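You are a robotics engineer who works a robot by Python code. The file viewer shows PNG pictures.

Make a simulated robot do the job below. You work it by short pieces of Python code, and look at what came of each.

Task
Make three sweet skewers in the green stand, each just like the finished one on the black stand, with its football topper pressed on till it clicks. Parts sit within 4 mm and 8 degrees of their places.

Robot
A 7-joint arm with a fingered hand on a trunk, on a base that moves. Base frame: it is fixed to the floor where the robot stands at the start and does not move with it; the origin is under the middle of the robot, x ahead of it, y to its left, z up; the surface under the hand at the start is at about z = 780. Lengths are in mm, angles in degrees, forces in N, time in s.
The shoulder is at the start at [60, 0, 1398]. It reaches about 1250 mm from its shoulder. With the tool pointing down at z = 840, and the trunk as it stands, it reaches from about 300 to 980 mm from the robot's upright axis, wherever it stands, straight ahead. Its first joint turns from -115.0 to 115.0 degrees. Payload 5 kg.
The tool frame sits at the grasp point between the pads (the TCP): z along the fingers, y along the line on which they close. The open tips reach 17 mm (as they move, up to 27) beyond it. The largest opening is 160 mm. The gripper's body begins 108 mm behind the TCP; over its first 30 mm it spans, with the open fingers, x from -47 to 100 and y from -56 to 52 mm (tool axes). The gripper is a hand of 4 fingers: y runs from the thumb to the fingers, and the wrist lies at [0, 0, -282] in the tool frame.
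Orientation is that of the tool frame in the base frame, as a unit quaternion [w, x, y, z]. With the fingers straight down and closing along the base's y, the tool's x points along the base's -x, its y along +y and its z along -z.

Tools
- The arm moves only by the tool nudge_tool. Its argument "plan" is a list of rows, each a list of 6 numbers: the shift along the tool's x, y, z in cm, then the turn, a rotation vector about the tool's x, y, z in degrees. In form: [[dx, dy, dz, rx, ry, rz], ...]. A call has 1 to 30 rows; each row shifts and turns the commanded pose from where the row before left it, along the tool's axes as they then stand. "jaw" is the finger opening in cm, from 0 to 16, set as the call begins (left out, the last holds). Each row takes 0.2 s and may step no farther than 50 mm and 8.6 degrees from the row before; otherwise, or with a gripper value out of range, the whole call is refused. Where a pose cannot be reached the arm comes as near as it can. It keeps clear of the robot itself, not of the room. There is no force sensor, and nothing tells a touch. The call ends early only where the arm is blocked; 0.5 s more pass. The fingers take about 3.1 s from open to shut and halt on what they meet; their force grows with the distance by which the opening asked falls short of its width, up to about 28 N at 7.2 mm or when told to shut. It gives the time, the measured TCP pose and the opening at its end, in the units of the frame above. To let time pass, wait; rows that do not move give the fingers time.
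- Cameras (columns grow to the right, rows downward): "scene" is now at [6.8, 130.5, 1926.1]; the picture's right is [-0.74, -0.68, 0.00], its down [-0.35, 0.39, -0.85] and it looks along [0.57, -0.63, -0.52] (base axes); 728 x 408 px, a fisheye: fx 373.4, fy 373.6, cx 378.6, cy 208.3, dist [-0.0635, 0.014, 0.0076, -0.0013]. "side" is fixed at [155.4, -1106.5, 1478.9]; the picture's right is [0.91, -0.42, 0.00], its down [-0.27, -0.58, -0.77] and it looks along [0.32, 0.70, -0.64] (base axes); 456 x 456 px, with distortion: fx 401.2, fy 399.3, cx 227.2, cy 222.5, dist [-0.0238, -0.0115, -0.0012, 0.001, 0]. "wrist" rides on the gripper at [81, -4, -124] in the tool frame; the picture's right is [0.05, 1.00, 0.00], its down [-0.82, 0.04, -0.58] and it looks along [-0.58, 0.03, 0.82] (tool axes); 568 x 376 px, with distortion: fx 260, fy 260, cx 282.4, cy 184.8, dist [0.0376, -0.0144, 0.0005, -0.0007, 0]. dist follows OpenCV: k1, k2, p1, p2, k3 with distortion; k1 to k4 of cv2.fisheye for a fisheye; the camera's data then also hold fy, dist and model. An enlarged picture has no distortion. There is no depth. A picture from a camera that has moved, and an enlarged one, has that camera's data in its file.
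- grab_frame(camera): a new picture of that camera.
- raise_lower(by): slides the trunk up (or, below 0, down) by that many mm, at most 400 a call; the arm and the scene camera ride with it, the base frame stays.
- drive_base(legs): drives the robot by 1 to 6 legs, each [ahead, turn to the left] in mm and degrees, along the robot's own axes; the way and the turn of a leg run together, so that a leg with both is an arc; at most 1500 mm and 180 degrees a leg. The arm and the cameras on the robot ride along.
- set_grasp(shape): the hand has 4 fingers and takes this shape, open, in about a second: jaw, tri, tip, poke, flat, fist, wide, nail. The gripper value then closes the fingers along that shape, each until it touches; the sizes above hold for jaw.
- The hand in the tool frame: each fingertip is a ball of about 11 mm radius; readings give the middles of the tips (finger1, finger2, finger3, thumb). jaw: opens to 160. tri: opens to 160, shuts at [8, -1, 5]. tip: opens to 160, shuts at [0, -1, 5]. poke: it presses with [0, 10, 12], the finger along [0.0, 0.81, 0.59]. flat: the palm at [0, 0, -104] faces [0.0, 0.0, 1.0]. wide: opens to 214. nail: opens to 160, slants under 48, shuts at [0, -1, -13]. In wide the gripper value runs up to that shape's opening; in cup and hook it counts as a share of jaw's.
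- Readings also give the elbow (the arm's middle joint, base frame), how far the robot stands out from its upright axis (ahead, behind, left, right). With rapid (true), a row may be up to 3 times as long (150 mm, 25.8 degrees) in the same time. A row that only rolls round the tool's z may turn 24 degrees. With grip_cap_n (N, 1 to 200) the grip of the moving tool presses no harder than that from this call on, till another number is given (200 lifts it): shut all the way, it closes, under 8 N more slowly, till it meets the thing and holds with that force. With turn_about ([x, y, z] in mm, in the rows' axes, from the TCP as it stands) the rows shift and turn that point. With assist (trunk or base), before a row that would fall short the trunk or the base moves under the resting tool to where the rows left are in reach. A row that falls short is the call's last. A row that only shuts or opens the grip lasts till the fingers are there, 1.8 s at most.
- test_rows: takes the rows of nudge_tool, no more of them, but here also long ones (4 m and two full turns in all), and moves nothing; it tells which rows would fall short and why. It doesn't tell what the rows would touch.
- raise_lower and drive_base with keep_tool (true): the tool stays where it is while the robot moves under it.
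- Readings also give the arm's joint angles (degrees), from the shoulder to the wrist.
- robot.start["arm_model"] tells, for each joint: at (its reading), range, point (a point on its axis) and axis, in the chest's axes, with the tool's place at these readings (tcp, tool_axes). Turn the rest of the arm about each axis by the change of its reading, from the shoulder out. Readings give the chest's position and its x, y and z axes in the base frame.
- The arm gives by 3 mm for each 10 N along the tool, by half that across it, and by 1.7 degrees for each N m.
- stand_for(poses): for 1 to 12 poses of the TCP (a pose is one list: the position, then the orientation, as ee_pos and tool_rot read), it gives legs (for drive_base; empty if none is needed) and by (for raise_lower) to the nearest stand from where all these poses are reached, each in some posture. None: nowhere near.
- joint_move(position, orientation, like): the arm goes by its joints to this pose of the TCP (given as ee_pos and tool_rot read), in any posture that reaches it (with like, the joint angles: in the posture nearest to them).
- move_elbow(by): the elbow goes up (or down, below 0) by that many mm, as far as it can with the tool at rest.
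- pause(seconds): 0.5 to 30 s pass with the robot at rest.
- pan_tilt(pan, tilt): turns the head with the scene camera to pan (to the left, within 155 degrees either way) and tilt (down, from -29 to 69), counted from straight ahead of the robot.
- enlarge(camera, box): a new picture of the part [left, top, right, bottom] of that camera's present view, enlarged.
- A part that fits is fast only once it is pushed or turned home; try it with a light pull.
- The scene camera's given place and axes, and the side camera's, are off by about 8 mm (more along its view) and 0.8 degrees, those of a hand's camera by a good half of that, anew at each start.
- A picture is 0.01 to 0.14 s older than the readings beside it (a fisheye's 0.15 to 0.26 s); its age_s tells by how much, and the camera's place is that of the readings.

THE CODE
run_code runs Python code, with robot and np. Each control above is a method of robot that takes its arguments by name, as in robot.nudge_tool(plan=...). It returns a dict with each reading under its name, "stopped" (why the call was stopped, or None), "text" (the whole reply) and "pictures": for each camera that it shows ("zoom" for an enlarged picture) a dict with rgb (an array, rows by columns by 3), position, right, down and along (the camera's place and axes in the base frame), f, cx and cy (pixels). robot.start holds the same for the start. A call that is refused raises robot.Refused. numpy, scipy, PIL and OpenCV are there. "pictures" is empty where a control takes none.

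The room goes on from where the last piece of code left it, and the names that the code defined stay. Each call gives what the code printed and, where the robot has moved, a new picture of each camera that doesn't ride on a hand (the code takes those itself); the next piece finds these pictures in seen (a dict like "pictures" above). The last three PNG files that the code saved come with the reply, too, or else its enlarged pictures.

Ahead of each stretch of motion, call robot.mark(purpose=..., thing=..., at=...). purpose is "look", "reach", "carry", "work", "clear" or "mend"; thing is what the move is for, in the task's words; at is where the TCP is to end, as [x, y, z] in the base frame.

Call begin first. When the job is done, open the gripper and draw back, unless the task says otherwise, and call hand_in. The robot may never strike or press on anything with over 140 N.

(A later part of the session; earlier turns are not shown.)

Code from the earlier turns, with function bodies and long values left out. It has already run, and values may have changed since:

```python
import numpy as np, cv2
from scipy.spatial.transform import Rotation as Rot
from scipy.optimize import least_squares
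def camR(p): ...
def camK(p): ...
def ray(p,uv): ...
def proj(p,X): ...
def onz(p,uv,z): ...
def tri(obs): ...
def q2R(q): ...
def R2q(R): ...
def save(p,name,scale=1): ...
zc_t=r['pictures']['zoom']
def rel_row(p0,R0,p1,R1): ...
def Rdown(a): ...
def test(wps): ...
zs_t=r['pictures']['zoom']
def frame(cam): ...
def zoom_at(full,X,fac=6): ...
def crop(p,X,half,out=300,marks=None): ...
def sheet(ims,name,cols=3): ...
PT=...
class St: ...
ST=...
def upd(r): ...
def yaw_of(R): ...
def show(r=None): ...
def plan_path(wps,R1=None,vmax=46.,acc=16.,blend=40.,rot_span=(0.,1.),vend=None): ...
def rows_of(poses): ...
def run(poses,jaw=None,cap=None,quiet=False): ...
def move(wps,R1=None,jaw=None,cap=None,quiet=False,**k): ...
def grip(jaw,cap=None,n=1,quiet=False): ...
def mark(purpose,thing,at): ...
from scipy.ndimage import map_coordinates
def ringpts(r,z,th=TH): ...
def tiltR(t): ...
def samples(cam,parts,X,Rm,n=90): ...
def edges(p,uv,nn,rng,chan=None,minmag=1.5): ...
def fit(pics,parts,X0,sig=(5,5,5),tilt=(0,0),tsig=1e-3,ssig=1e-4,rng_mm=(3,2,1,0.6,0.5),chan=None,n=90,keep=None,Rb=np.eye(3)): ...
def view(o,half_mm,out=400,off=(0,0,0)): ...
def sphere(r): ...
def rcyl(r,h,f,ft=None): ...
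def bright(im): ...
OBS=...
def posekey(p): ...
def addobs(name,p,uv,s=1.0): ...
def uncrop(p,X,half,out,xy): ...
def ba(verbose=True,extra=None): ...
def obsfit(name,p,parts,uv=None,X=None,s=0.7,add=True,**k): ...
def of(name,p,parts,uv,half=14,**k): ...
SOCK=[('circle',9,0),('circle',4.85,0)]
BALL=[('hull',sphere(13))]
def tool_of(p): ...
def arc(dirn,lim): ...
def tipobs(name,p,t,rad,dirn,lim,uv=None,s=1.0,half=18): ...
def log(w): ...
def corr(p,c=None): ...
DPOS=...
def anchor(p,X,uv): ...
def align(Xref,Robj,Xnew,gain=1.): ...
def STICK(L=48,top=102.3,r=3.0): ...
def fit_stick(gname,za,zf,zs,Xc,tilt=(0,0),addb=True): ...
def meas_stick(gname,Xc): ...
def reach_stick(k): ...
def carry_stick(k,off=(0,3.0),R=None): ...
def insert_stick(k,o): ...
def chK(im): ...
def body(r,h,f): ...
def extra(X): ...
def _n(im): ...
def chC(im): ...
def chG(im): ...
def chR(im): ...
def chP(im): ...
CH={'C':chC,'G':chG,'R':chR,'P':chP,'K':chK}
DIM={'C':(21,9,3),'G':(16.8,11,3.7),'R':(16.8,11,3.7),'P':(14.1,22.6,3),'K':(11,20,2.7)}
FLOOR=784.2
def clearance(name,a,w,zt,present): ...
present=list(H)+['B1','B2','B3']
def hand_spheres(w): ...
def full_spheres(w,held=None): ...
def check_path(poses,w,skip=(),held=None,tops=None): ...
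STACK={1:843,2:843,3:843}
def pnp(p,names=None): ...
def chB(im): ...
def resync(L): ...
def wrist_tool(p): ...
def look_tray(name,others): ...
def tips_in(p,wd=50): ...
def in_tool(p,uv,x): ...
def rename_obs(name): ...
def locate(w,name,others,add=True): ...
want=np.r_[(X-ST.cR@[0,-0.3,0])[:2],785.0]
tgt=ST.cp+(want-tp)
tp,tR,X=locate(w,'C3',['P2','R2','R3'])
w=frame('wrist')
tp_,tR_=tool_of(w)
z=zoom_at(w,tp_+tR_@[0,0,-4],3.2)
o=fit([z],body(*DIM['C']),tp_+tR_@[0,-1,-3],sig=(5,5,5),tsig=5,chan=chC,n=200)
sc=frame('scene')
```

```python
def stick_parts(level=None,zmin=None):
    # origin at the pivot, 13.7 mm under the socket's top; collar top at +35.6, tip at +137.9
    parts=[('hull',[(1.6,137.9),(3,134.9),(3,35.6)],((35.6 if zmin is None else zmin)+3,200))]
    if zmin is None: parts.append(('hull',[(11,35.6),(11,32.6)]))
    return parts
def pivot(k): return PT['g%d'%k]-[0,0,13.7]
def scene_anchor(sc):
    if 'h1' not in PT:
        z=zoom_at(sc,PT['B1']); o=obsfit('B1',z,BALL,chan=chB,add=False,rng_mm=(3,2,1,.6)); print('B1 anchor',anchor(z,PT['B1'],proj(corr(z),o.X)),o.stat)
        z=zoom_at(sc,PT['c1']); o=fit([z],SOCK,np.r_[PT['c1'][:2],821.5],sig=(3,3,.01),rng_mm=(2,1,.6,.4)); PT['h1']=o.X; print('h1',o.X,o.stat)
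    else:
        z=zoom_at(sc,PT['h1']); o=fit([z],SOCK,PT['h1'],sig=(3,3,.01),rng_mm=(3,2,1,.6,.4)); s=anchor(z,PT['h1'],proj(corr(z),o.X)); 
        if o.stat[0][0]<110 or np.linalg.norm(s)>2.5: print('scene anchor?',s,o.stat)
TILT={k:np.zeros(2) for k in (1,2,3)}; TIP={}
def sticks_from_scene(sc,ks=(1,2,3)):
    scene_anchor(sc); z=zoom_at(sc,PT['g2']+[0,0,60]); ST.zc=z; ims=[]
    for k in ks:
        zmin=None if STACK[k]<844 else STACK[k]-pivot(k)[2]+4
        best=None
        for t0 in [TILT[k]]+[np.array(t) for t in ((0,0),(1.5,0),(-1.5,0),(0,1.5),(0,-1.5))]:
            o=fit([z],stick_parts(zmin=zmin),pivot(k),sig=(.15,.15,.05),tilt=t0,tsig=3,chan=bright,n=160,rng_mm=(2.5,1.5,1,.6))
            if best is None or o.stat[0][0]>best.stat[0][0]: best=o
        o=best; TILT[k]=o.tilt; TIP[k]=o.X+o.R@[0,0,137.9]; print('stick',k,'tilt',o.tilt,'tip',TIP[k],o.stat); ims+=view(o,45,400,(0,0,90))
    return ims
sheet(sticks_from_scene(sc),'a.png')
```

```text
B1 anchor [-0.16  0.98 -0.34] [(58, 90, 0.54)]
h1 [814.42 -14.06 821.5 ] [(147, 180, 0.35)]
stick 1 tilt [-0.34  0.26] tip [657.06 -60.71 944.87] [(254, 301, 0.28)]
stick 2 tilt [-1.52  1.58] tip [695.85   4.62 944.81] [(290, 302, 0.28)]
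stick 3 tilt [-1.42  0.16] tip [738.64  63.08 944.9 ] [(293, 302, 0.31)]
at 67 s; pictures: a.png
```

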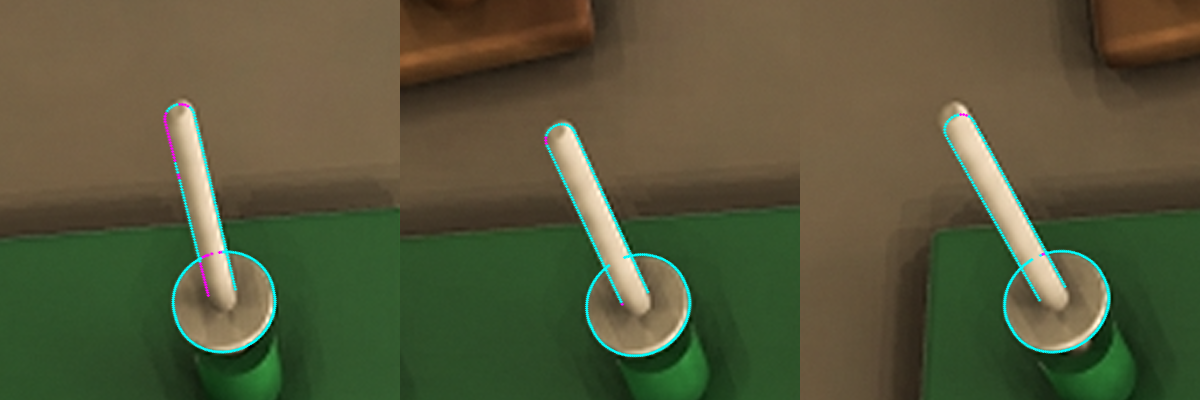

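```python
def stick_parts(zmin=None,tip=True,zmax=200):
    parts=[('hull',[(1.6,137.9),(3,134.9),(3,35.6)],((35.6 if zmin is None else zmin)+3,min(zmax,132)))]
    if tip: parts.append(('hull',[(1.6,137.9),(3,134.9),(3,120)],(134.8,200)))
    if zmin is None: parts.append(('hull',[(11,35.6),(11,32.6)]))
    return parts
def sticks_from_scene(sc,ks=(1,2,3)):
    scene_anchor(sc); z=zoom_at(sc,PT['g2']+[0,0,60]); ST.zc=z; ims=[]; c=corr(z)
    g=cv2.GaussianBlur(z['rgb'].astype(np.float32)[...,2],(0,0),0.7)
    for k in ks:
        zmin=None if STACK[k]<844 else STACK[k]-pivot(k)[2]+4
        # coarse search: bright inside the tip, dark just beyond it
        best=(-1e9,None)
        ins=np.array([[0,0,zz] for zz in (112,118,124,130,133,135,136.5)]); 
        for tx in np.arange(-3,3.01,.15):
            for ty in np.arange(-3,3.01,.15):
                R=tiltR((tx,ty)); uv=proj(c,pivot(k)+np.vstack([ins,[[0,0,145],[0,0,148]]])@R.T)
                t=uv[5]-uv[0]; t/=np.linalg.norm(t); n=np.array([-t[1],t[0]])*c['f']/1050*4.6
                P=np.vstack([uv,uv[:5]+n,uv[:5]-n]); v=map_coordinates(g,[P[:,1],P[:,0]],order=1)
                s=v[:7].mean()-0.5*v[7:9].mean()-0.5*v[9:].mean()
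                if s>best[0]: best=(s,(tx,ty))
        o=fit([z],stick_parts(zmin=zmin),pivot(k),sig=(.2,.2,.05),tilt=best[1],tsig=3,chan=bright,n=160,rng_mm=(2,1.2,.8,.6))
        TILT[k]=o.tilt; TIP[k]=o.X+o.R@[0,0,137.9]; print('stick',k,'tilt',o.tilt,'tip',TIP[k],o.stat); ims+=view(o,30,330,o.R@[0,0,120])
    return ims
sheet(sticks_from_scene(sc),'a.png')
def carry_path(k,inhand,gap=12,a=120,w=40,lift=(8,16,24)):
    """inhand: the held thing's lowest centre point in the tool frame"""
    R1=Rdown(a); tgt=TIP[k]+[0,0,gap]-R1@np.array(inhand,float); p0=ST.cp.copy()
    zc=max(tgt[2]+25,1012); u=(tgt[:2]-p0[:2]); L=np.linalg.norm(u); u/=L
    for d in (130,100,70,40,10,0):
        wps=[np.r_[p0[:2],p0[2]+70],np.r_[p0[:2]+u*d,zc],np.r_[tgt[:2],zc],tgt]
        poses=plan_path(wps,R1,blend=[45,110,30],vmax=48,acc=12,vend=9,rot_span=(0.12,0.85))
        ck=check_path(poses,w,held=(21,inhand[2]),skip=(k,))
        if min(ck['sample'],ck['bstand'])>=18: break
    print(len(poses),'rows; lead',d,ck); return poses,tgt
poses,tgt=carry_path(3,(0.3,-1,2))
```

```text
stick 1 tilt [-1.63  0.71] tip [654.53 -59.79 944.82] [(267, 331, 0.29)]
stick 2 tilt [-1.4  1.5] tip [695.92   4.53 944.82] [(311, 331, 0.24)]
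stick 3 tilt [-0.06 -0.03] tip [741.06  62.75 944.91] [(327, 332, 0.33)]
26 rows; lead 130 {'sample': 23, 'bstand': 134, 'stick1': 50, 'stack1': 148, 'stick2': 49, 'stack2': 107}
at 67 s; pictures: a.png
```

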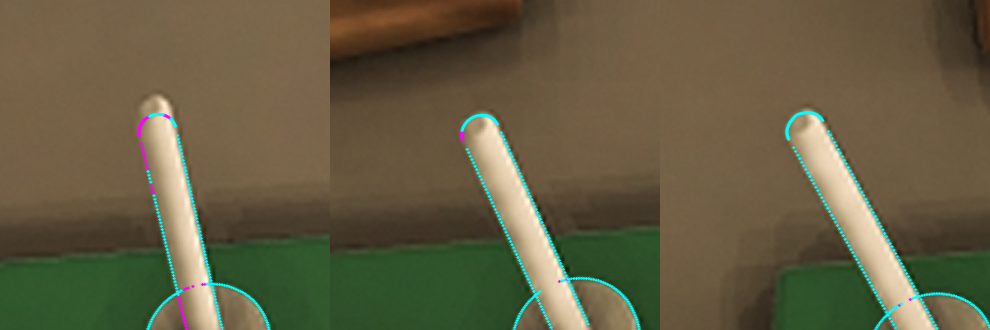

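```python
mark('carry','cookie',tgt)
run(poses)
w=frame('wrist'); log(w); sd=frame('side'); tp_,tR_=tool_of(w)
za=zoom_at(w,tp_+tR_@[0,0,25],2.2); save(za,'a.png',2)
zs=zoom_at(sd,TIP[3]-[0,0,30]); save(zs,'b.png',2)
```

```text
t 72.1 ee [743.   64.1 958.4] err [ 2.18  0.33 -0.51] rot err [-0.05 -0.25 -0.2 ] yaw 119.8 w 30.1 stop None
   tips [[30.0, 99.8, 2.1], [-0.1, 25.8, -12.4], [-30.9, 100.5, 2.2], [0.2, -29.7, -14.8]] j [-37.3, 54.5, 20.1, 111.5, -47.6, 22.2, -64.9] chest [121.1, -42.3, 1398.2]
at 72 s; pictures: scene, side, a.png, b.png
```

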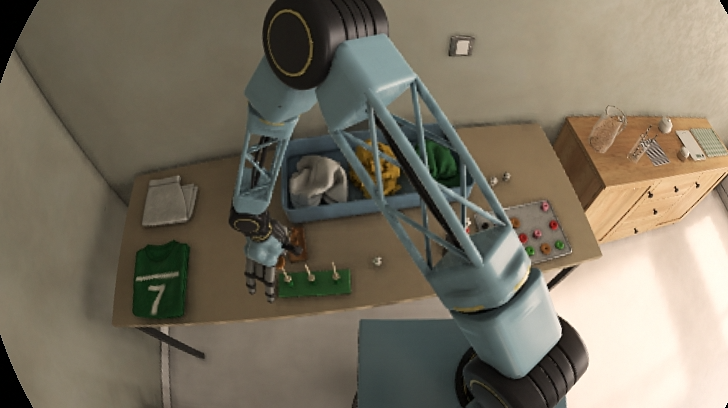

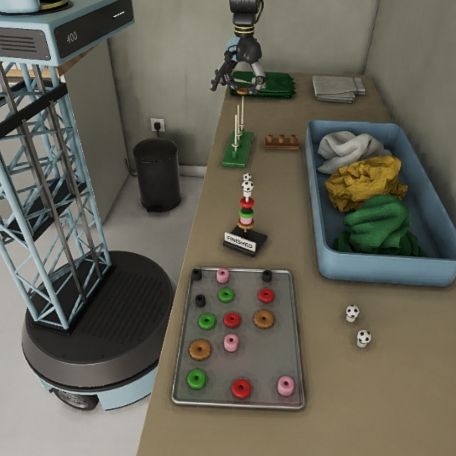

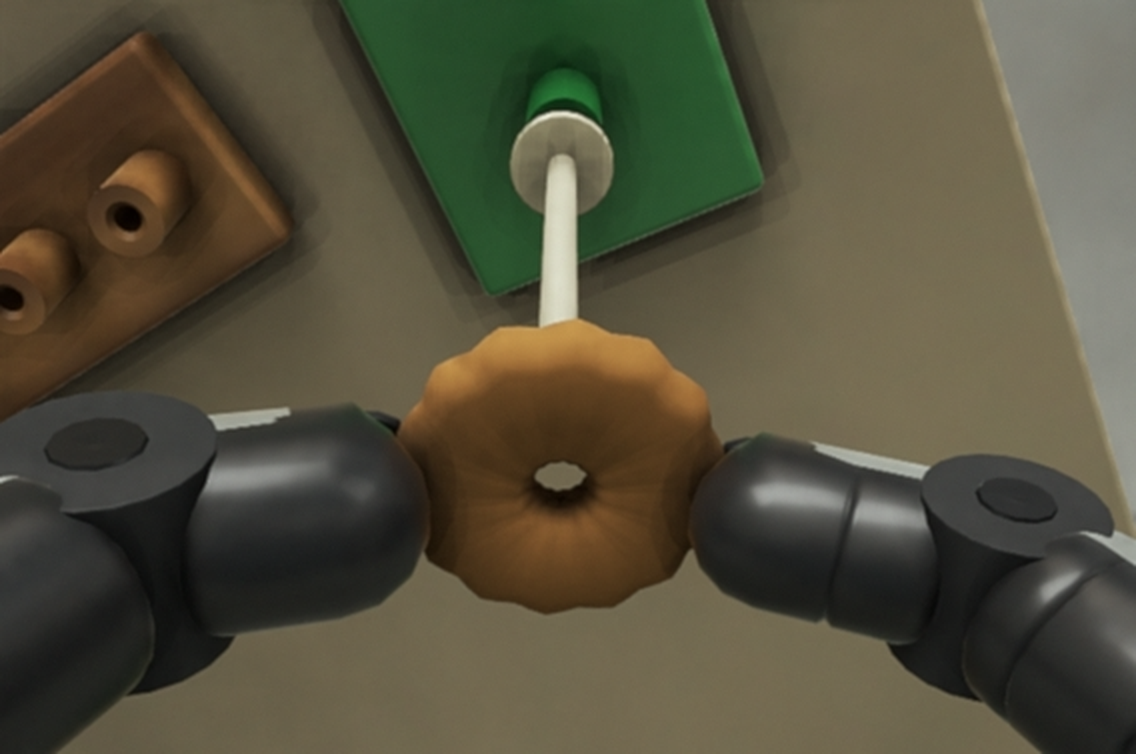

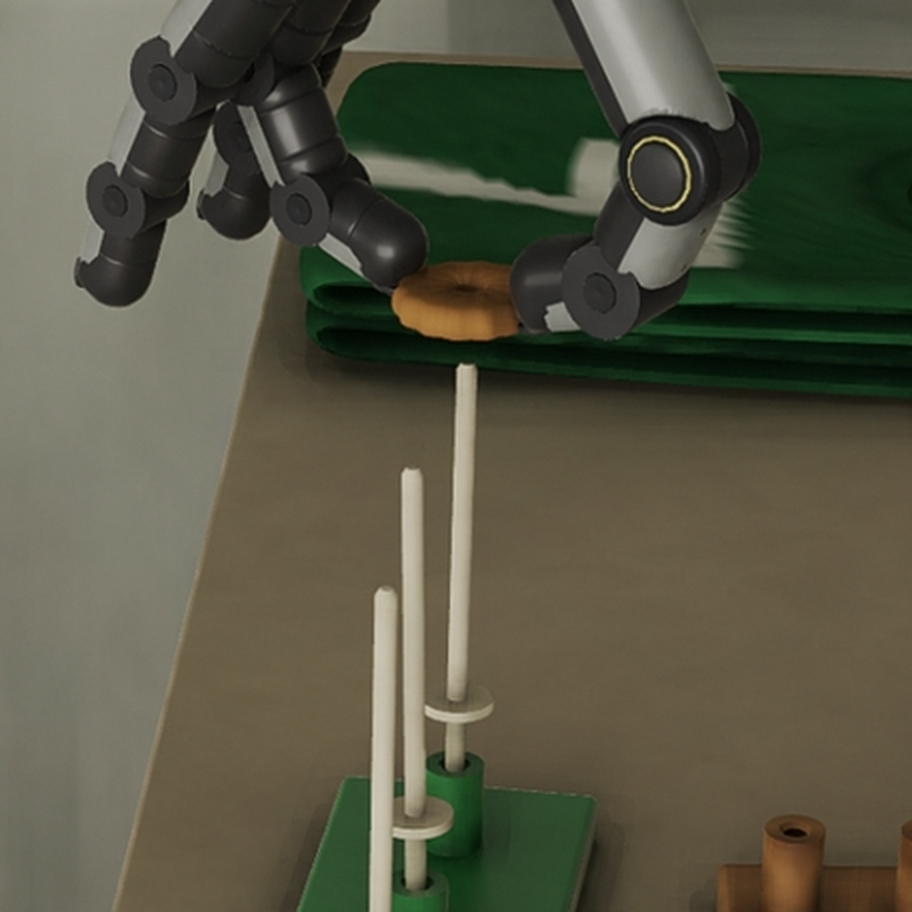

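```python
TOPITEM={1:None,2:None,3:None}
LAYER='CPGKR'; LZ={}; z_=842.6
for t in LAYER: LZ[t]=z_+DIM[t][1]/2; z_+=DIM[t][1]
print(LZ,z_)
def hover_measure(k,t,inhand_c,w=None,sd=None,parts=None,chan=None,ret=False):
    w=w or frame('wrist'); sd=sd or frame('side'); DPOS.pop(posekey(w),None)
    tp_,tR_=tool_of(w); X0=tp_+tR_@np.array(inhand_c,float)
    zs=zoom_at(sd,TIP[k]-[0,0,25]); zmin=None if STACK[k]<844 else STACK[k]-pivot(k)[2]+4
    zlow=np.r_[PT['g%d'%k][:2],STACK[k]+18]; za=zoom_at(w,zlow,3.5); zb=zoom_at(w,X0,3.2)
    # stick from the side and head pictures
    s=fit([zs,ST.zc],[stick_parts(zmin=zmin),stick_parts(zmin=zmin,tip=False)],pivot(k),sig=(.4,.4,.3),tilt=TILT[k],tsig=2,chan=bright,n=160,rng_mm=(3,2,1.2,.8,.6))
    tip=s.X+s.R@[0,0,137.9]; print('stick tilt',s.tilt,'tip',tip,'vs head',tip-TIP[k],s.stat)
    # the wrist picture's true place, from the same stick
    zvis=X0[2]-pivot(k)[2]-62
    a=fit([za],stick_parts(zmin=zmin,tip=False,zmax=max(zvis,(zmin or 0)+12)),s.X,sig=(3,3 ,.001),tilt=s.tilt,chan=bright,n=200,rng_mm=(3.5,2.5,1.5,1,.6,.4))
    sh=s.X-a.X; ims=view(a,30,400,(0,0,STACK[k]+15-s.X[2]))
    if zmin is not None:
        tt=TOPITEM[k]; Xi=s.X+s.R@[0,0,LZ[tt]-s.X[2]]
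        i1=fit([ST.zc],body(*DIM[tt]),Xi,sig=(2,2,.001),tilt=s.tilt,chan=CH[tt],rng_mm=(2,1.2,.8,.6))
        i2=fit([za],body(*DIM[tt]),i1.X,sig=(3,3,.001),tilt=s.tilt,chan=CH[tt],rng_mm=(3.5,2.5,1.5,1,.6),n=160)
        s2=i1.X-i2.X; print('top item off axis',i1.X-Xi,i1.stat,i2.stat,'shift by item',tR_.T@s2,'by shaft',tR_.T@sh)
        ex=tR_[:,0]; sh=sh-ex*(sh@ex)+ex*(s2@ex); sh[2]=0; ims=view(i2,30,400)+ims
    DPOS[posekey(w)]=sh; print('wrist shift',sh,a.stat)
    X0=X0+sh; pa=parts or body(*DIM[t]); ch=chan or CH[t]
    o=fit([zb],pa,X0,sig=(3,3,1),chan=ch,n=160,rng_mm=(3,2,1))
    o=fit([zb,zs],pa,o.X,sig=(3,3,3),tsig=4,chan=ch,n=160,rng_mm=(2.5,1.5,1,.7))
    h=DIM[t][1]/2; o.low=o.X+o.R@[0,0,-h]; o.tip=tip; o.stick=s
    print('held',o.X,'in tool',tR_.T@(o.X-tp_-sh),'tilt',o.tilt,o.stat,'hole-tip',o.low-tip,' true-cmd',tp_+sh-ST.cp)
    sheet(view(o,30,400)+view(s,30,400,s.R@[0,0,130])[:1]+ims,'a.png',3)
    return o
o=hover_measure(3,'C',(0.3,-1,-2.5),w,sd)
```

```text
{'C': 847.1, 'P': 862.9, 'G': 879.7, 'K': 895.2, 'R': 910.7} 916.2
stick tilt [ 0.42 -0.04] tip [742.26  62.7  944.42] vs head [ 1.2  -0.05 -0.49] [(230, 334, 0.44), (278, 284, 0.32)]
wrist shift [0.36 1.02 0.  ] [(269, 286, 0.2)]
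held [742.45  63.67 960.86] in tool [ 0.17 -1.02 -2.81] tilt [0.98 1.28] [(46, 160, 0.56), (61, 160, 0.46)] hole-tip [ 0.11  0.87 11.94]  true-cmd [ 1.27  0.88 -0.86]
at 72 s; pictures: a.png
```

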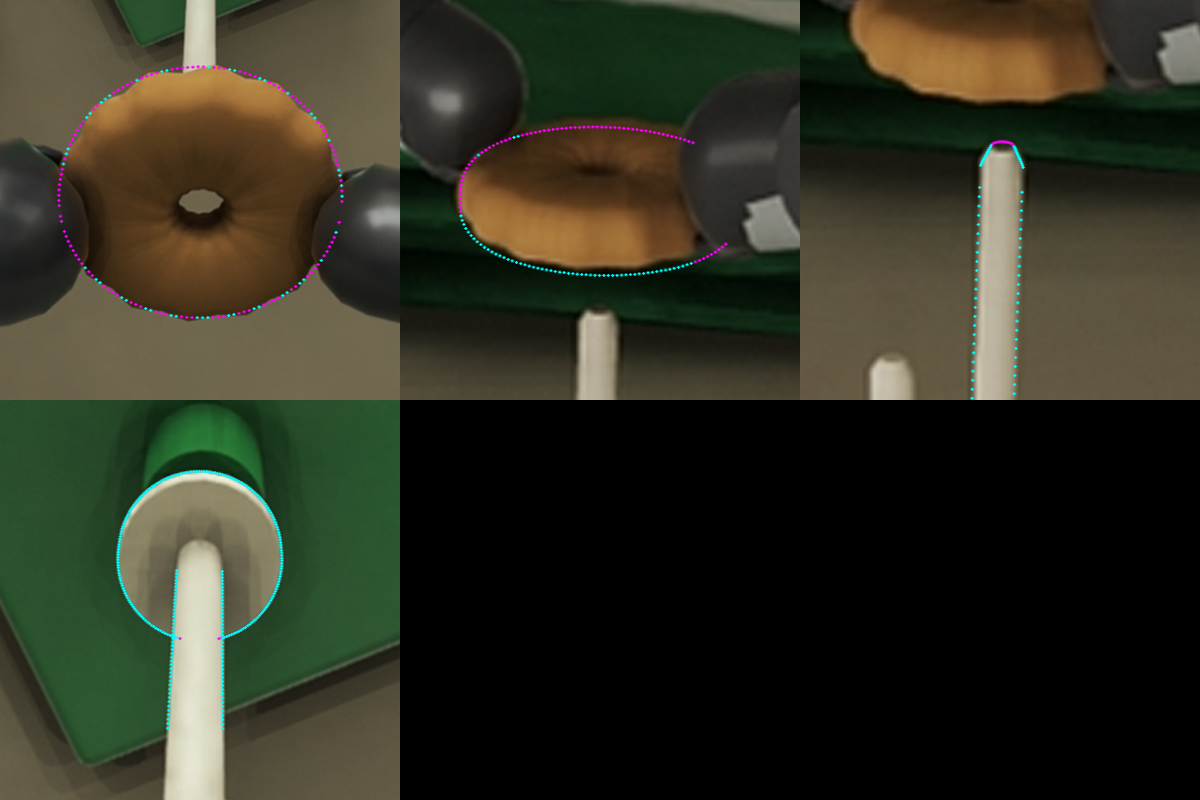

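```python
def thread_rows(o,k,depth,steps=None,R1=None):
    """rows that take the hole onto the tip and then `depth` mm down along the stick"""
    d=o.tip-o.low; R1=ST.cR if R1 is None else R1
    pre=[(ST.cp+[d[0]*a,d[1]*a,d[2]*c],R1) for a,c in ((0.8,0.3),(1,0.62),(1,0.9))]
    base=ST.cp+d; zs=[1.5,5,10]; 
    while zs[-1]+10<depth-3: zs.append(min(zs[-1]+min(6+3*(len(zs)-2),16),depth-3))
    zs=[z for z in zs if z<depth-1.5]+[depth]
    ax=np.r_[(PT['g%d'%k][:2]-o.tip[:2])/137.9,-1]
    return pre+[(base+ax*z,R1) for z in zs]
poses=thread_rows(o,3,13); mark('carry','cookie',poses[-1][0])
run(poses)
w=frame('wrist'); log(w); sd=frame('side'); tp_,tR_=tool_of(w)
za=zoom_at(w,tp_+tR_@[0,0,5],3); zs=zoom_at(sd,TIP[3]-[0,0,25]); sheet([za['rgb'],zs['rgb']],'a.png')
```

```text
t 73.8 ee [741.2  63.  933.4] err [ 0.52  0.13 -0.58] rot err [-0.02 -0.36 -0.2 ] yaw 119.8 w 30.4 stop None
   tips [[30.0, 99.8, 2.1], [-0.1, 25.8, -12.4], [-30.3, 99.8, 2.6], [0.3, -29.7, -13.7]] j [-38.7, 56.8, 18.1, 110.6, -48.8, 20.1, -63.7] chest [120.8, -42.4, 1398.1]
at 74 s; pictures: scene, side, a.png
```

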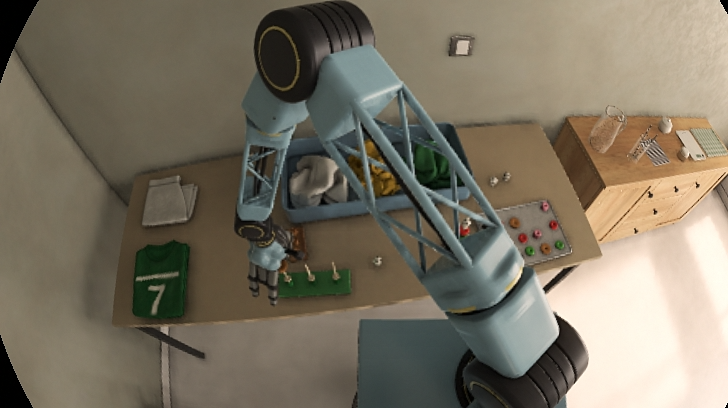

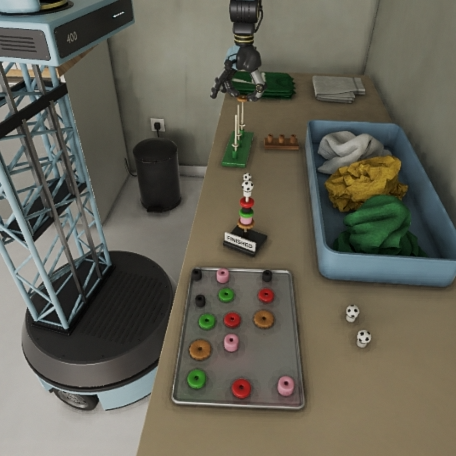

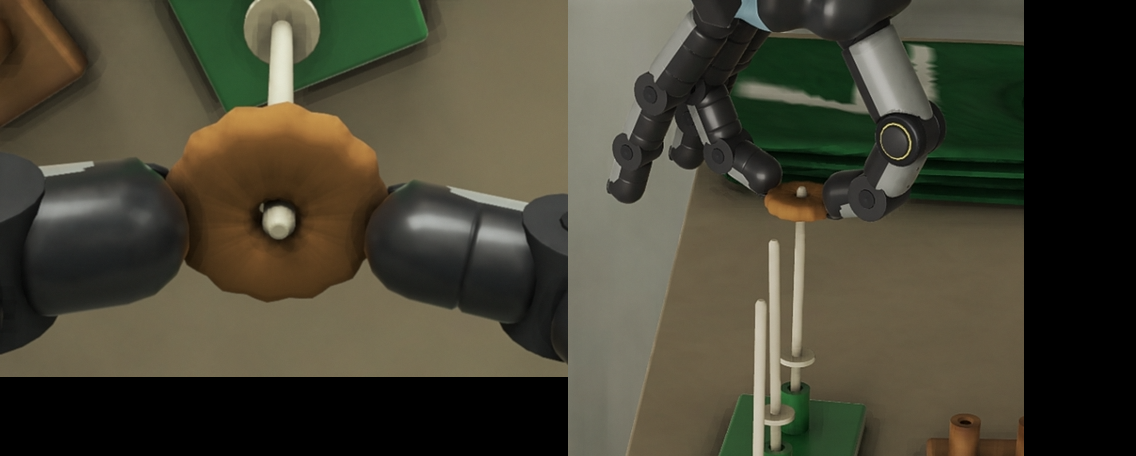

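```python
def hand_spheres_nail(w):
    S=[]
    def seg(a,b,ra,rb,n=5):
        for t in np.linspace(0,1,n): S.append(np.r_[np.array(a)*(1-t)+np.array(b)*t,ra*(1-t)+rb*t])
    e=(w-48)/2
    seg([0,34.3+e,-11.6],[0,56+e,-26],10.7,12.5); seg([0,56+e,-26],[0,69+e,-58],12.5,15)
    seg([0,-36.6-e,-12.8],[0,-57-e,-25],12.6,14.5); seg([0,-57-e,-25],[0,-72-e,-63],14.5,18)
    for x in (30,-30):
        seg([x,124,-14],[x,108,-37],10.8,13); seg([x,108,-37],[x,80,-65],13,14); seg([x,124,-14],[x,108,-9],10.8,10.8,3)
    return np.array(S)
hand_spheres_tip=hand_spheres
hand_spheres=hand_spheres_nail
present=[k for k in present if k!='C3']
def clearance2(name,a,w,zt,present,shape):
    S=(hand_spheres_nail if shape=='nail' else hand_spheres_tip)(w); R=Rdown(a); C=np.r_[PT[name][:2],zt]+S[:,:3]@R.T; idle=np.abs(S[:,0])>1
    obst=[(k,PT[k][:2],DIM[k[0]][0],FLOOR+DIM[k[0]][1]) for k in present if k!=name and k[0]!='B']
    obst+=[(k,PT[k][:2],13,818) for k in present if k!=name and k[0]=='B']+[('sample',PT['BF'][:2],22,972),('stand',PT['BF'][:2],55,830)]
    best=(1e9,'')
    for k,c,r,top in obst:
        f=3 if k[0] in 'CGRPK' else 0
        d=(np.hypot(np.maximum(np.linalg.norm(C[:,:2]-c,axis=1)-r+f,0),np.maximum(C[:,2]-top+f,0))-S[:,3]-f).min()
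        if d<best[0]: best=(d,k)
    D=np.full(len(S),1e9)
    for i in range(4):
        A,B=RIM[i],RIM[(i+1)%4]
        t=np.clip((C[:,:2]-A)@(B-A)/np.sum((B-A)**2),0,1); dr=np.maximum(np.linalg.norm(C[:,:2]-(A+t[:,None]*(B-A)),axis=1)-1.5,0)
        D=np.minimum(D,np.hypot(dr,np.maximum(C[:,2]-RIMZ,0))-S[:,3])
    return best[0],best[1],D[~idle].min(),D[idle].min()
# rim: top edge lines seen from the side and the head
RIMZ=790.5
cs=corr(zs_t); cc=corr(zc_t)
print(onz(cs,[(130,27),(330,33),(386,120),(412,390),(340,446),(100,437),(33,380),(75,90)],RIMZ))
print(onz(cc,np.array([(480,1105),(262,660),(300,600),(880,423),(940,440),(1235,835),(1200,885),(560,1120)])/2,RIMZ))
poses=[(ST.cp+np.r_[(PT['g3'][:2]-o.tip[:2])/137.9,-1]*z,ST.cR) for z in (8,22,40,56,68,74)]
mark('carry','cookie',poses[-1][0]); run(poses)
grip(48)
w=frame('wrist'); sd=frame('side'); tp_,tR_=tool_of(w)
za=zoom_at(w,tp_+tR_@[0,0,5],3); zs=zoom_at(sd,TIP[3]-[0,0,60]); sheet([za['rgb'],zs['rgb']],'a.png')
```

```text
[[ 381.86 -495.55  790.5 ]
 [ 522.64 -565.32  790.5 ]
 [ 517.35 -657.52  790.5 ]
 [ 423.98 -839.82  790.5 ]
 [ 367.88 -851.46  790.5 ]
 [ 243.51 -789.96  790.5 ]
 [ 219.16 -741.2   790.5 ]
 [ 320.17 -538.49  790.5 ]]
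[[ 361.39 -479.42  790.5 ]
 [ 539.45 -570.34  790.5 ]
 [ 546.85 -603.6   790.5 ]
 [ 420.57 -850.36  790.5 ]
 [ 396.43 -860.08  790.5 ]
 [ 213.07 -766.75  790.5 ]
 [ 213.03 -737.48  790.5 ]
 [ 337.17 -494.44  790.5 ]]
t 75.4 ee [741.5  61.5 859.3] err [ 1.03 -1.17 -0.68] rot err [-0.08 -0.14 -0.2 ] yaw 119.8 w 30.4 stop None
   tips [[30.0, 99.8, 2.1], [-0.1, 25.8, -12.4], [-30.3, 99.8, 2.6], [0.3, -29.7, -13.7]] j [-42.3, 64.3, 13.4, 106.4, -51.2, 15.5, -61.1] chest [120.9, -42.3, 1398.2]
t 76.9 ee [741.4  61.8 859.7] err [ 0.93 -0.87 -0.28] rot err [-0.05 -0.25 -0.2 ] yaw 119.8 w 48.2 stop None
   tips [[30.0, 123.5, -14.2], [0.5, 33.9, -12.1], [-29.3, 121.0, -10.2], [-0.7, -36.8, -13.8]] j [-42.4, 64.2, 13.3, 106.4, -51.2, 15.4, -61.1] chest [120.8, -42.3, 1398.1]
at 77 s; pictures: scene, side, a.png
```

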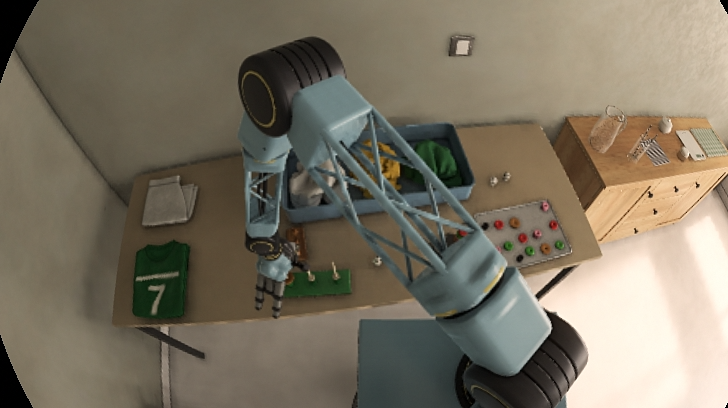

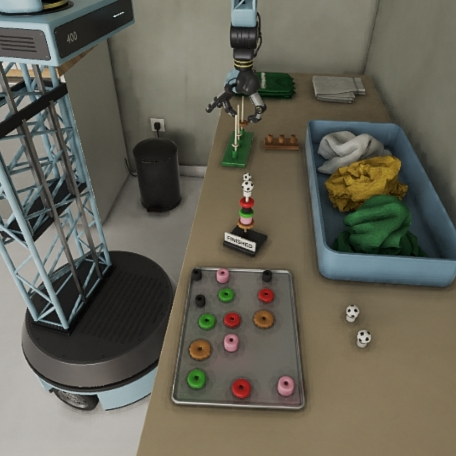

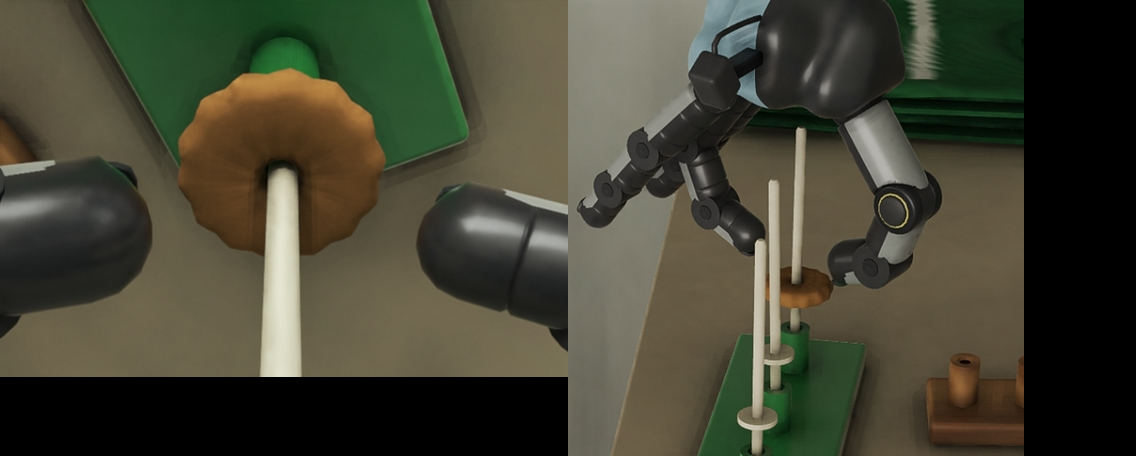

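```python
STACK[3]=851.6; TOPITEM[3]='C'
sc=frame('scene'); scene_anchor(sc)
zt_s=robot.enlarge(camera='side',box=[165,260,315,410])['pictures']['zoom']; zt_s['cam']='side'
def rect_pts(x,z,inset=0,n=14):
    cx,cy,th,a,b=x[:5]; P=[];N=[]
    for (dx,dy) in ((1,0),(0,1),(-1,0),(0,-1)):
        for t in np.linspace(-1,1,n):
            P.append([dx*(a-inset)-dy*t*(a-20),dy*(b-inset)+dx*t*(b-20)]); N.append([dx,dy])
    R=np.array([[np.cos(th),-np.sin(th)],[np.sin(th),np.cos(th)]])
    return np.c_[np.array(P)@R.T+[cx,cy],np.full(len(P),z)],np.c_[np.array(N)@R.T,np.zeros(len(P))]
x=np.array([381,-672,np.radians(63.4),163,118,789.5])
for rg in (5,3,2,1.2):
    D=[]
    for p in (zt_s,zc_t):
        c=corr(p); P,N=rect_pts(x,x[5]); far=np.sum((P-c['position'])*N,1)>-60
        uv=proj(c,P); t=proj(c,P+np.cross([0,0,1],N))-uv; nn=np.c_[t[:,1],-t[:,0]]; nn/=np.linalg.norm(nn,axis=1)[:,None]; nn*=np.sign(np.sum(nn*(proj(c,P+N)-uv),1))[:,None]
        e,ok,_=edges(p,uv,nn,max(2,rg*1.5),chB); D.append((c,ok&far,nn,e))
    x=least_squares(lambda y:np.concatenate([np.sum(nn*(proj(c,rect_pts(y,y[5])[0])-e),1)[ok] for c,ok,nn,e in D]+[[(y[5]-789.5)/2]]),x,loss='soft_l1',f_scale=0.5,x_scale=[1,1,.01,1,1,1]).x
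print(x,np.degrees(x[2]))
sheet([crop(p,[381,-672,790],h,760,[(proj(corr(p),rect_pts(x,x[5])[0]),(255,0,0))]) for p,h in ((zt_s,235),(zc_t,270))],'a.png')
Rr=np.array([[np.cos(x[2]),-np.sin(x[2])],[np.sin(x[2]),np.cos(x[2])]])
RIM=np.array([[1,1],[-1,1],[-1,-1],[1,-1]])*(x[3:5]-1.7)@Rr.T+x[:2]; RIMZ=x[5]+1; print(RIM)
def table(k,pr,shape,zt,w,rng=range(-30,181,10)):
    print(k,' '.join('%d:%.0f%s/%.0f/%.0f'%(a,*clearance2(k,a,w,zt,pr,shape)) for a in rng))
for k in ('C1','C2'): table(k,present,'nail',784.3,48)
```

```text
scene anchor? [1.41 1.47 0.56] [(77, 180, 0.54)]
[ 381.29 -672.61    1.1   165.92  118.    788.78] 63.03505308424652
[[ 352.1  -473.51]
 [ 203.17 -766.24]
 [ 410.48 -871.7 ]
 [ 559.41 -578.98]]
C1 -30:-3R2/10/28 -20:-4R2/10/25 -10:-3R2/11/16 0:2R2/13/5 10:8R2/16/-7 20:7P2/21/-2 30:5K2/27/6 40:-14K2/35/-7 50:-9K2/43/0 60:-2R1/52/7 70:-14K2/46/6 80:-8K2/37/5 90:-7P1/29/8 100:-13G1/22/15 110:-8G1/16/25 120:-4P1/11/35 130:-13G1/8/29 140:-13G2/7/28 150:-13G2/6/30 160:-2R2/7/28 170:-13G2/7/28 180:-13G2/9/31
C2 -30:-6P2/-5/55 -20:-12P2/-5/54 -10:-12P2/-4/53 0:-8P2/-3/56 10:-10R2/-1/63 20:-5C1/2/74 30:-6G1/5/62 40:-10R2/11/43 50:-14K3/18/23 60:-9K3/25/4 70:-5G3/24/-7 80:-14K3/17/8 90:-9K3/11/2 100:10G3/6/-7 110:17G3/3/6 120:18P2/0/22 130:9P2/-1/35 140:-0P2/-3/46 150:-9P2/-3/54 160:-14P2/-3/51 170:-15P2/-2/42 180:-11P2/-1/30
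at 77 s; pictures: a.png
```

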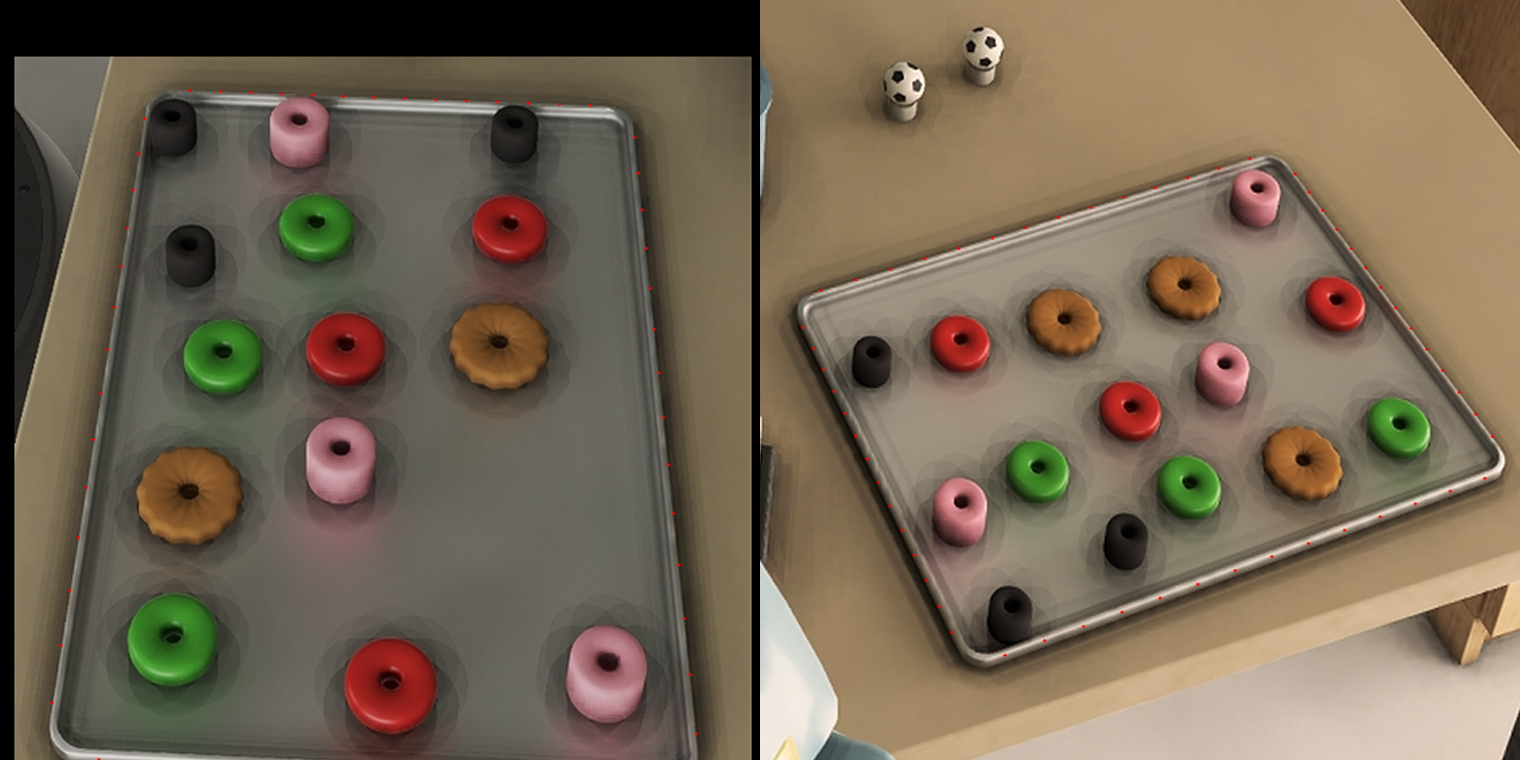

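```python
NAME={'C':'cookie','P':'pink sweet','G':'green ring sweet','K':'black sweet','R':'red ring sweet','B':'football topper'}
def chS(im): return np.minimum(im[...,2],118)*2
def goto_path(X,a,hovz,w,fromk):
    p0=ST.cp.copy(); u=X[:2]-p0[:2]; u/=np.linalg.norm(u); hov=np.r_[X[:2],hovz]
    for d in (150,120,90,60,30,0):
        for zc in (1008,1020):
            poses=plan_path([np.r_[p0[:2],zc],np.r_[X[:2]-u*d,zc],np.r_[X[:2],hovz+60],hov],Rdown(a),blend=[38,130,45],vmax=48,acc=14,vend=9,rot_span=(0.17,0.8))
            ck=check_path(poses,w,skip=(fromk,))
            if min(ck['sample'],ck['bstand'])>=16: print(len(poses),'rows; lead',d,zc,ck); return poses,hov
    raise RuntimeError(str(ck))
def visible(w,name):
    out=[]; c=corr(w); tp_,tR_=tool_of(w)
    for k in present:
        if k==name or k[0] in 'BK': continue
        u,v=proj(c,PT[k]); q=tR_.T@(PT[k]-tp_)
        if 40<u<528 and 22<v<122 and q[0]>12: out.append(k)
    return out
def reach_sweet(name,a,w,hovz,fromk,off=(0,-0.3,0)):
    poses,hov=goto_path(PT[name]-Rdown(a)@np.array(off,float),a,hovz,w,fromk)
    mark('reach',NAME[name[0]],hov); run(poses,jaw=w)
    return look_sweet(name)
def look_sweet(name):
    wp=frame('wrist'); log(wp); oth=visible(wp,name); print('others',oth)
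    return locate(wp,name,oth)
tp,tR,X=reach_sweet('C1',25,48,800,3)
sc=frame('scene'); sheet(sticks_from_scene(sc),'c.png')
```

```text
26 rows; lead 150 1008 {'sample': 35, 'bstand': 91, 'stick1': 63, 'stack1': 104, 'stick2': 32, 'stack2': 41}
t 82.6 ee [ 436.6 -678.6  799.5] err [ 0.43 -2.75 -0.5 ] rot err [-0.32 -0.07 -0.09] yaw 24.9 w 48.2 stop None
   tips [[30.0, 124.0, -15.4], [0.5, 33.9, -12.1], [-30.5, 124.8, -15.0], [-0.7, -36.8, -13.8]] j [33.4, 72.3, 9.5, 92.6, -31.3, 17.5, -64.9] chest [119.9, -44.1, 1398.6]
others ['R1', 'R2']
true-cmd [-0.18 -1.09 -1.05] rot [-0.08 -0.3  -0.06] C1 [ 435.84 -675.62  788.94] moved [-0.06  0.35  0.  ] in tool [ 1.29  0.38 10.01] scale 1.000
stick 1 tilt [-1.61  0.73] tip [654.54 -59.72 944.82] [(266, 331, 0.27)]
stick 2 tilt [-1.39  1.5 ] tip [695.9    4.56 944.82] [(319, 331, 0.27)]
stick 3 tilt [-0.39  0.05] tip [740.99  62.97 944.93] [(156, 156, 0.38)]
at 83 s; pictures: scene, side, a.png, b.png, c.png
```

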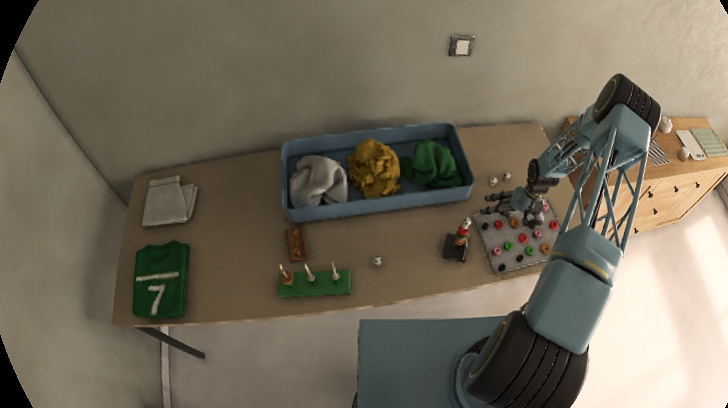

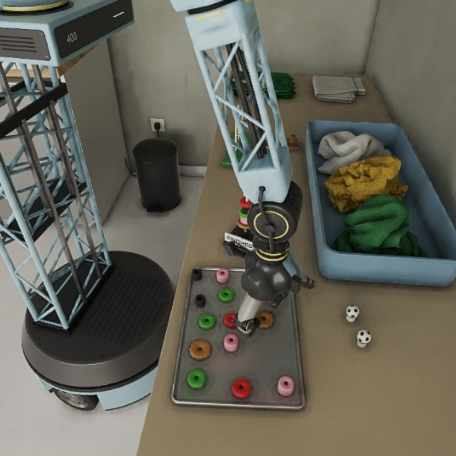

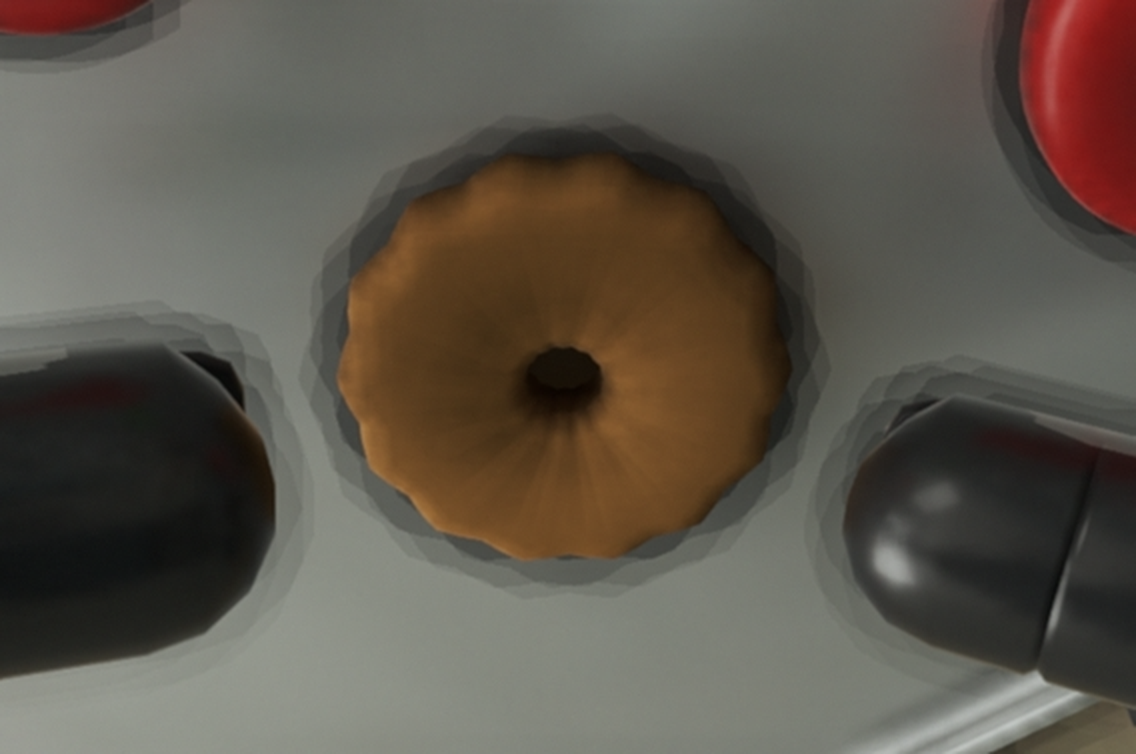

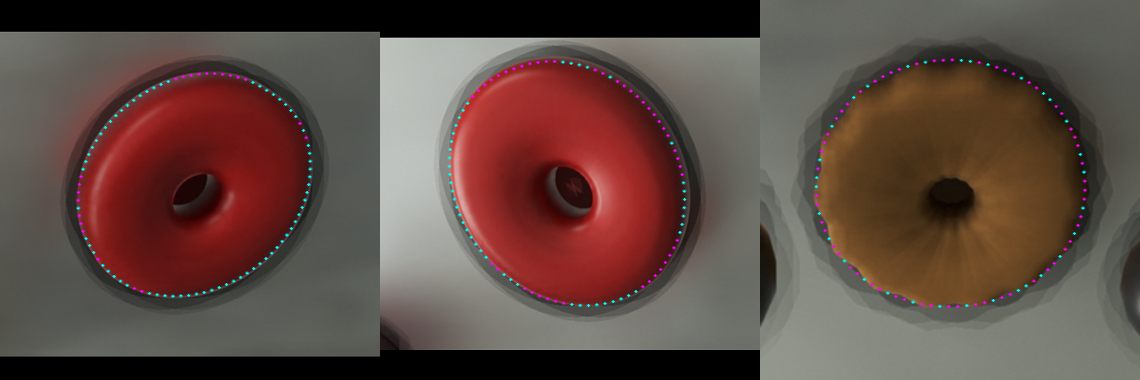

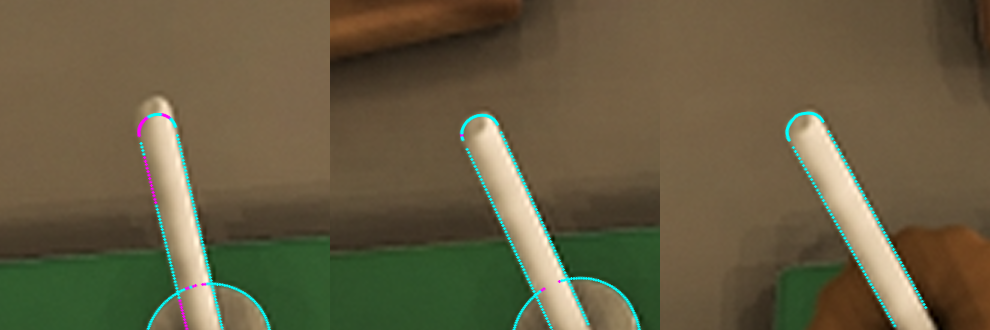

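```python
def sticks_from_scene(sc,ks=(1,2,3)):
    scene_anchor(sc); z=zoom_at(sc,PT['g2']+[0,0,60]); ST.zc=z; ims=[]; c=corr(z)
    g=np.minimum(cv2.GaussianBlur(z['rgb'].astype(np.float32)[...,2],(0,0),0.7),118)
    for k in ks:
        zmin=None if STACK[k]<844 else STACK[k]-pivot(k)[2]+4
        best=(-1e9,None); ins=np.array([[0,0,zz] for zz in (118,123,128,132,135,137,139)])
        for tx in np.arange(-3,3.01,.15):
            for ty in np.arange(-3,3.01,.15):
                R=tiltR((tx,ty)); uv=proj(c,pivot(k)+np.vstack([ins,[[0,0,145],[0,0,148]]])@R.T)
                t=uv[5]-uv[0]; t/=np.linalg.norm(t); n=np.array([-t[1],t[0]])*c['f']/1050*4.4
                P=np.vstack([uv,uv[:5]+n,uv[:5]-n]); v=map_coordinates(g,[P[:,1],P[:,0]],order=1)
                s=v[:7].mean()-0.5*v[7:9].mean()-0.5*v[9:].mean()
                if s>best[0]: best=(s,(tx,ty))
        o=fit([z],stick_parts(zmin=zmin),pivot(k),sig=(.2,.2,.05),tilt=best[1],tsig=3,chan=chS,n=160,rng_mm=(2,1.2,.8,.6))
        TILT[k]=o.tilt; TIP[k]=o.X+o.R@[0,0,137.9]; print('stick',k,'tilt',o.tilt,'tip',TIP[k],o.stat); ims+=view(o,30,330,o.R@[0,0,120])
    return ims
sheet(sticks_from_scene(sc),'c.png')
def grasp(name,tp,tR,X,z,cap=5,off=(0,-0.4,0)):
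    want=np.r_[(X-tR@np.array(off,float))[:2],z]; d=want-tp; tgt=ST.cp+d
    mark('reach',NAME[name[0]],tgt); H_=-d[2]
    fr=(0.3,0.62,0.87,1) if H_<22 else (0.2,0.5,0.75,0.92,1)
    run([(ST.cp+[d[0]*min(1,f*2),d[1]*min(1,f*2),d[2]*f],ST.cR) for f in fr])
    grip(0,cap=cap)
    wp=frame('wrist'); n0=len(OBS); r=locate(wp,name,visible(wp,name)); del OBS[n0:]
    return r
tp,tR,X=grasp('C1',tp,tR,X,783.7)
```

```text
stick 1 tilt [-0.21 -0.06] tip [657.08 -61.23 944.87] [(289, 332, 0.28)]
stick 2 tilt [-1.35  1.39] tip [695.9    4.32 944.83] [(320, 331, 0.23)]
stick 3 tilt [-0.38 -0.04] tip [741.03  62.79 944.93] [(155, 155, 0.21)]
t 83.7 ee [ 436.8 -674.1  784. ] err [ 0.42  0.26 -0.75] rot err [-0.32 -0.07 -0.09] yaw 24.9 w 48.2 stop None
   tips [[30.0, 124.0, -15.4], [0.5, 33.9, -12.1], [-30.5, 124.8, -15.0], [-0.7, -36.8, -13.8]] j [33.0, 73.8, 9.1, 91.7, -31.5, 16.8, -64.7] chest [119.9, -44.1, 1398.6]
t 85.2 ee [ 437.1 -674.   784.5] err [ 0.72  0.36 -0.25] rot err [-0.22 -0.13 -0.09] yaw 24.9 w 31.7 stop None
   tips [[29.6, 116.0, -7.8], [-0.1, 25.4, -12.0], [-30.1, 113.8, -6.1], [0.3, -31.1, -13.1]] j [33.1, 73.8, 9.2, 91.7, -31.4, 16.8, -64.7] chest [120.0, -44.0, 1398.6]
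true-cmd [ 0.94 -0.16  1.16] rot [-0.1  -0.2   0.16] C1 [ 436.18 -675.63  788.94] moved [0.29 0.34 0.  ] in tool [-0.53 -1.49 -3.04] scale 0.991
at 85 s; pictures: scene, side, c.png, a.png, b.png
```

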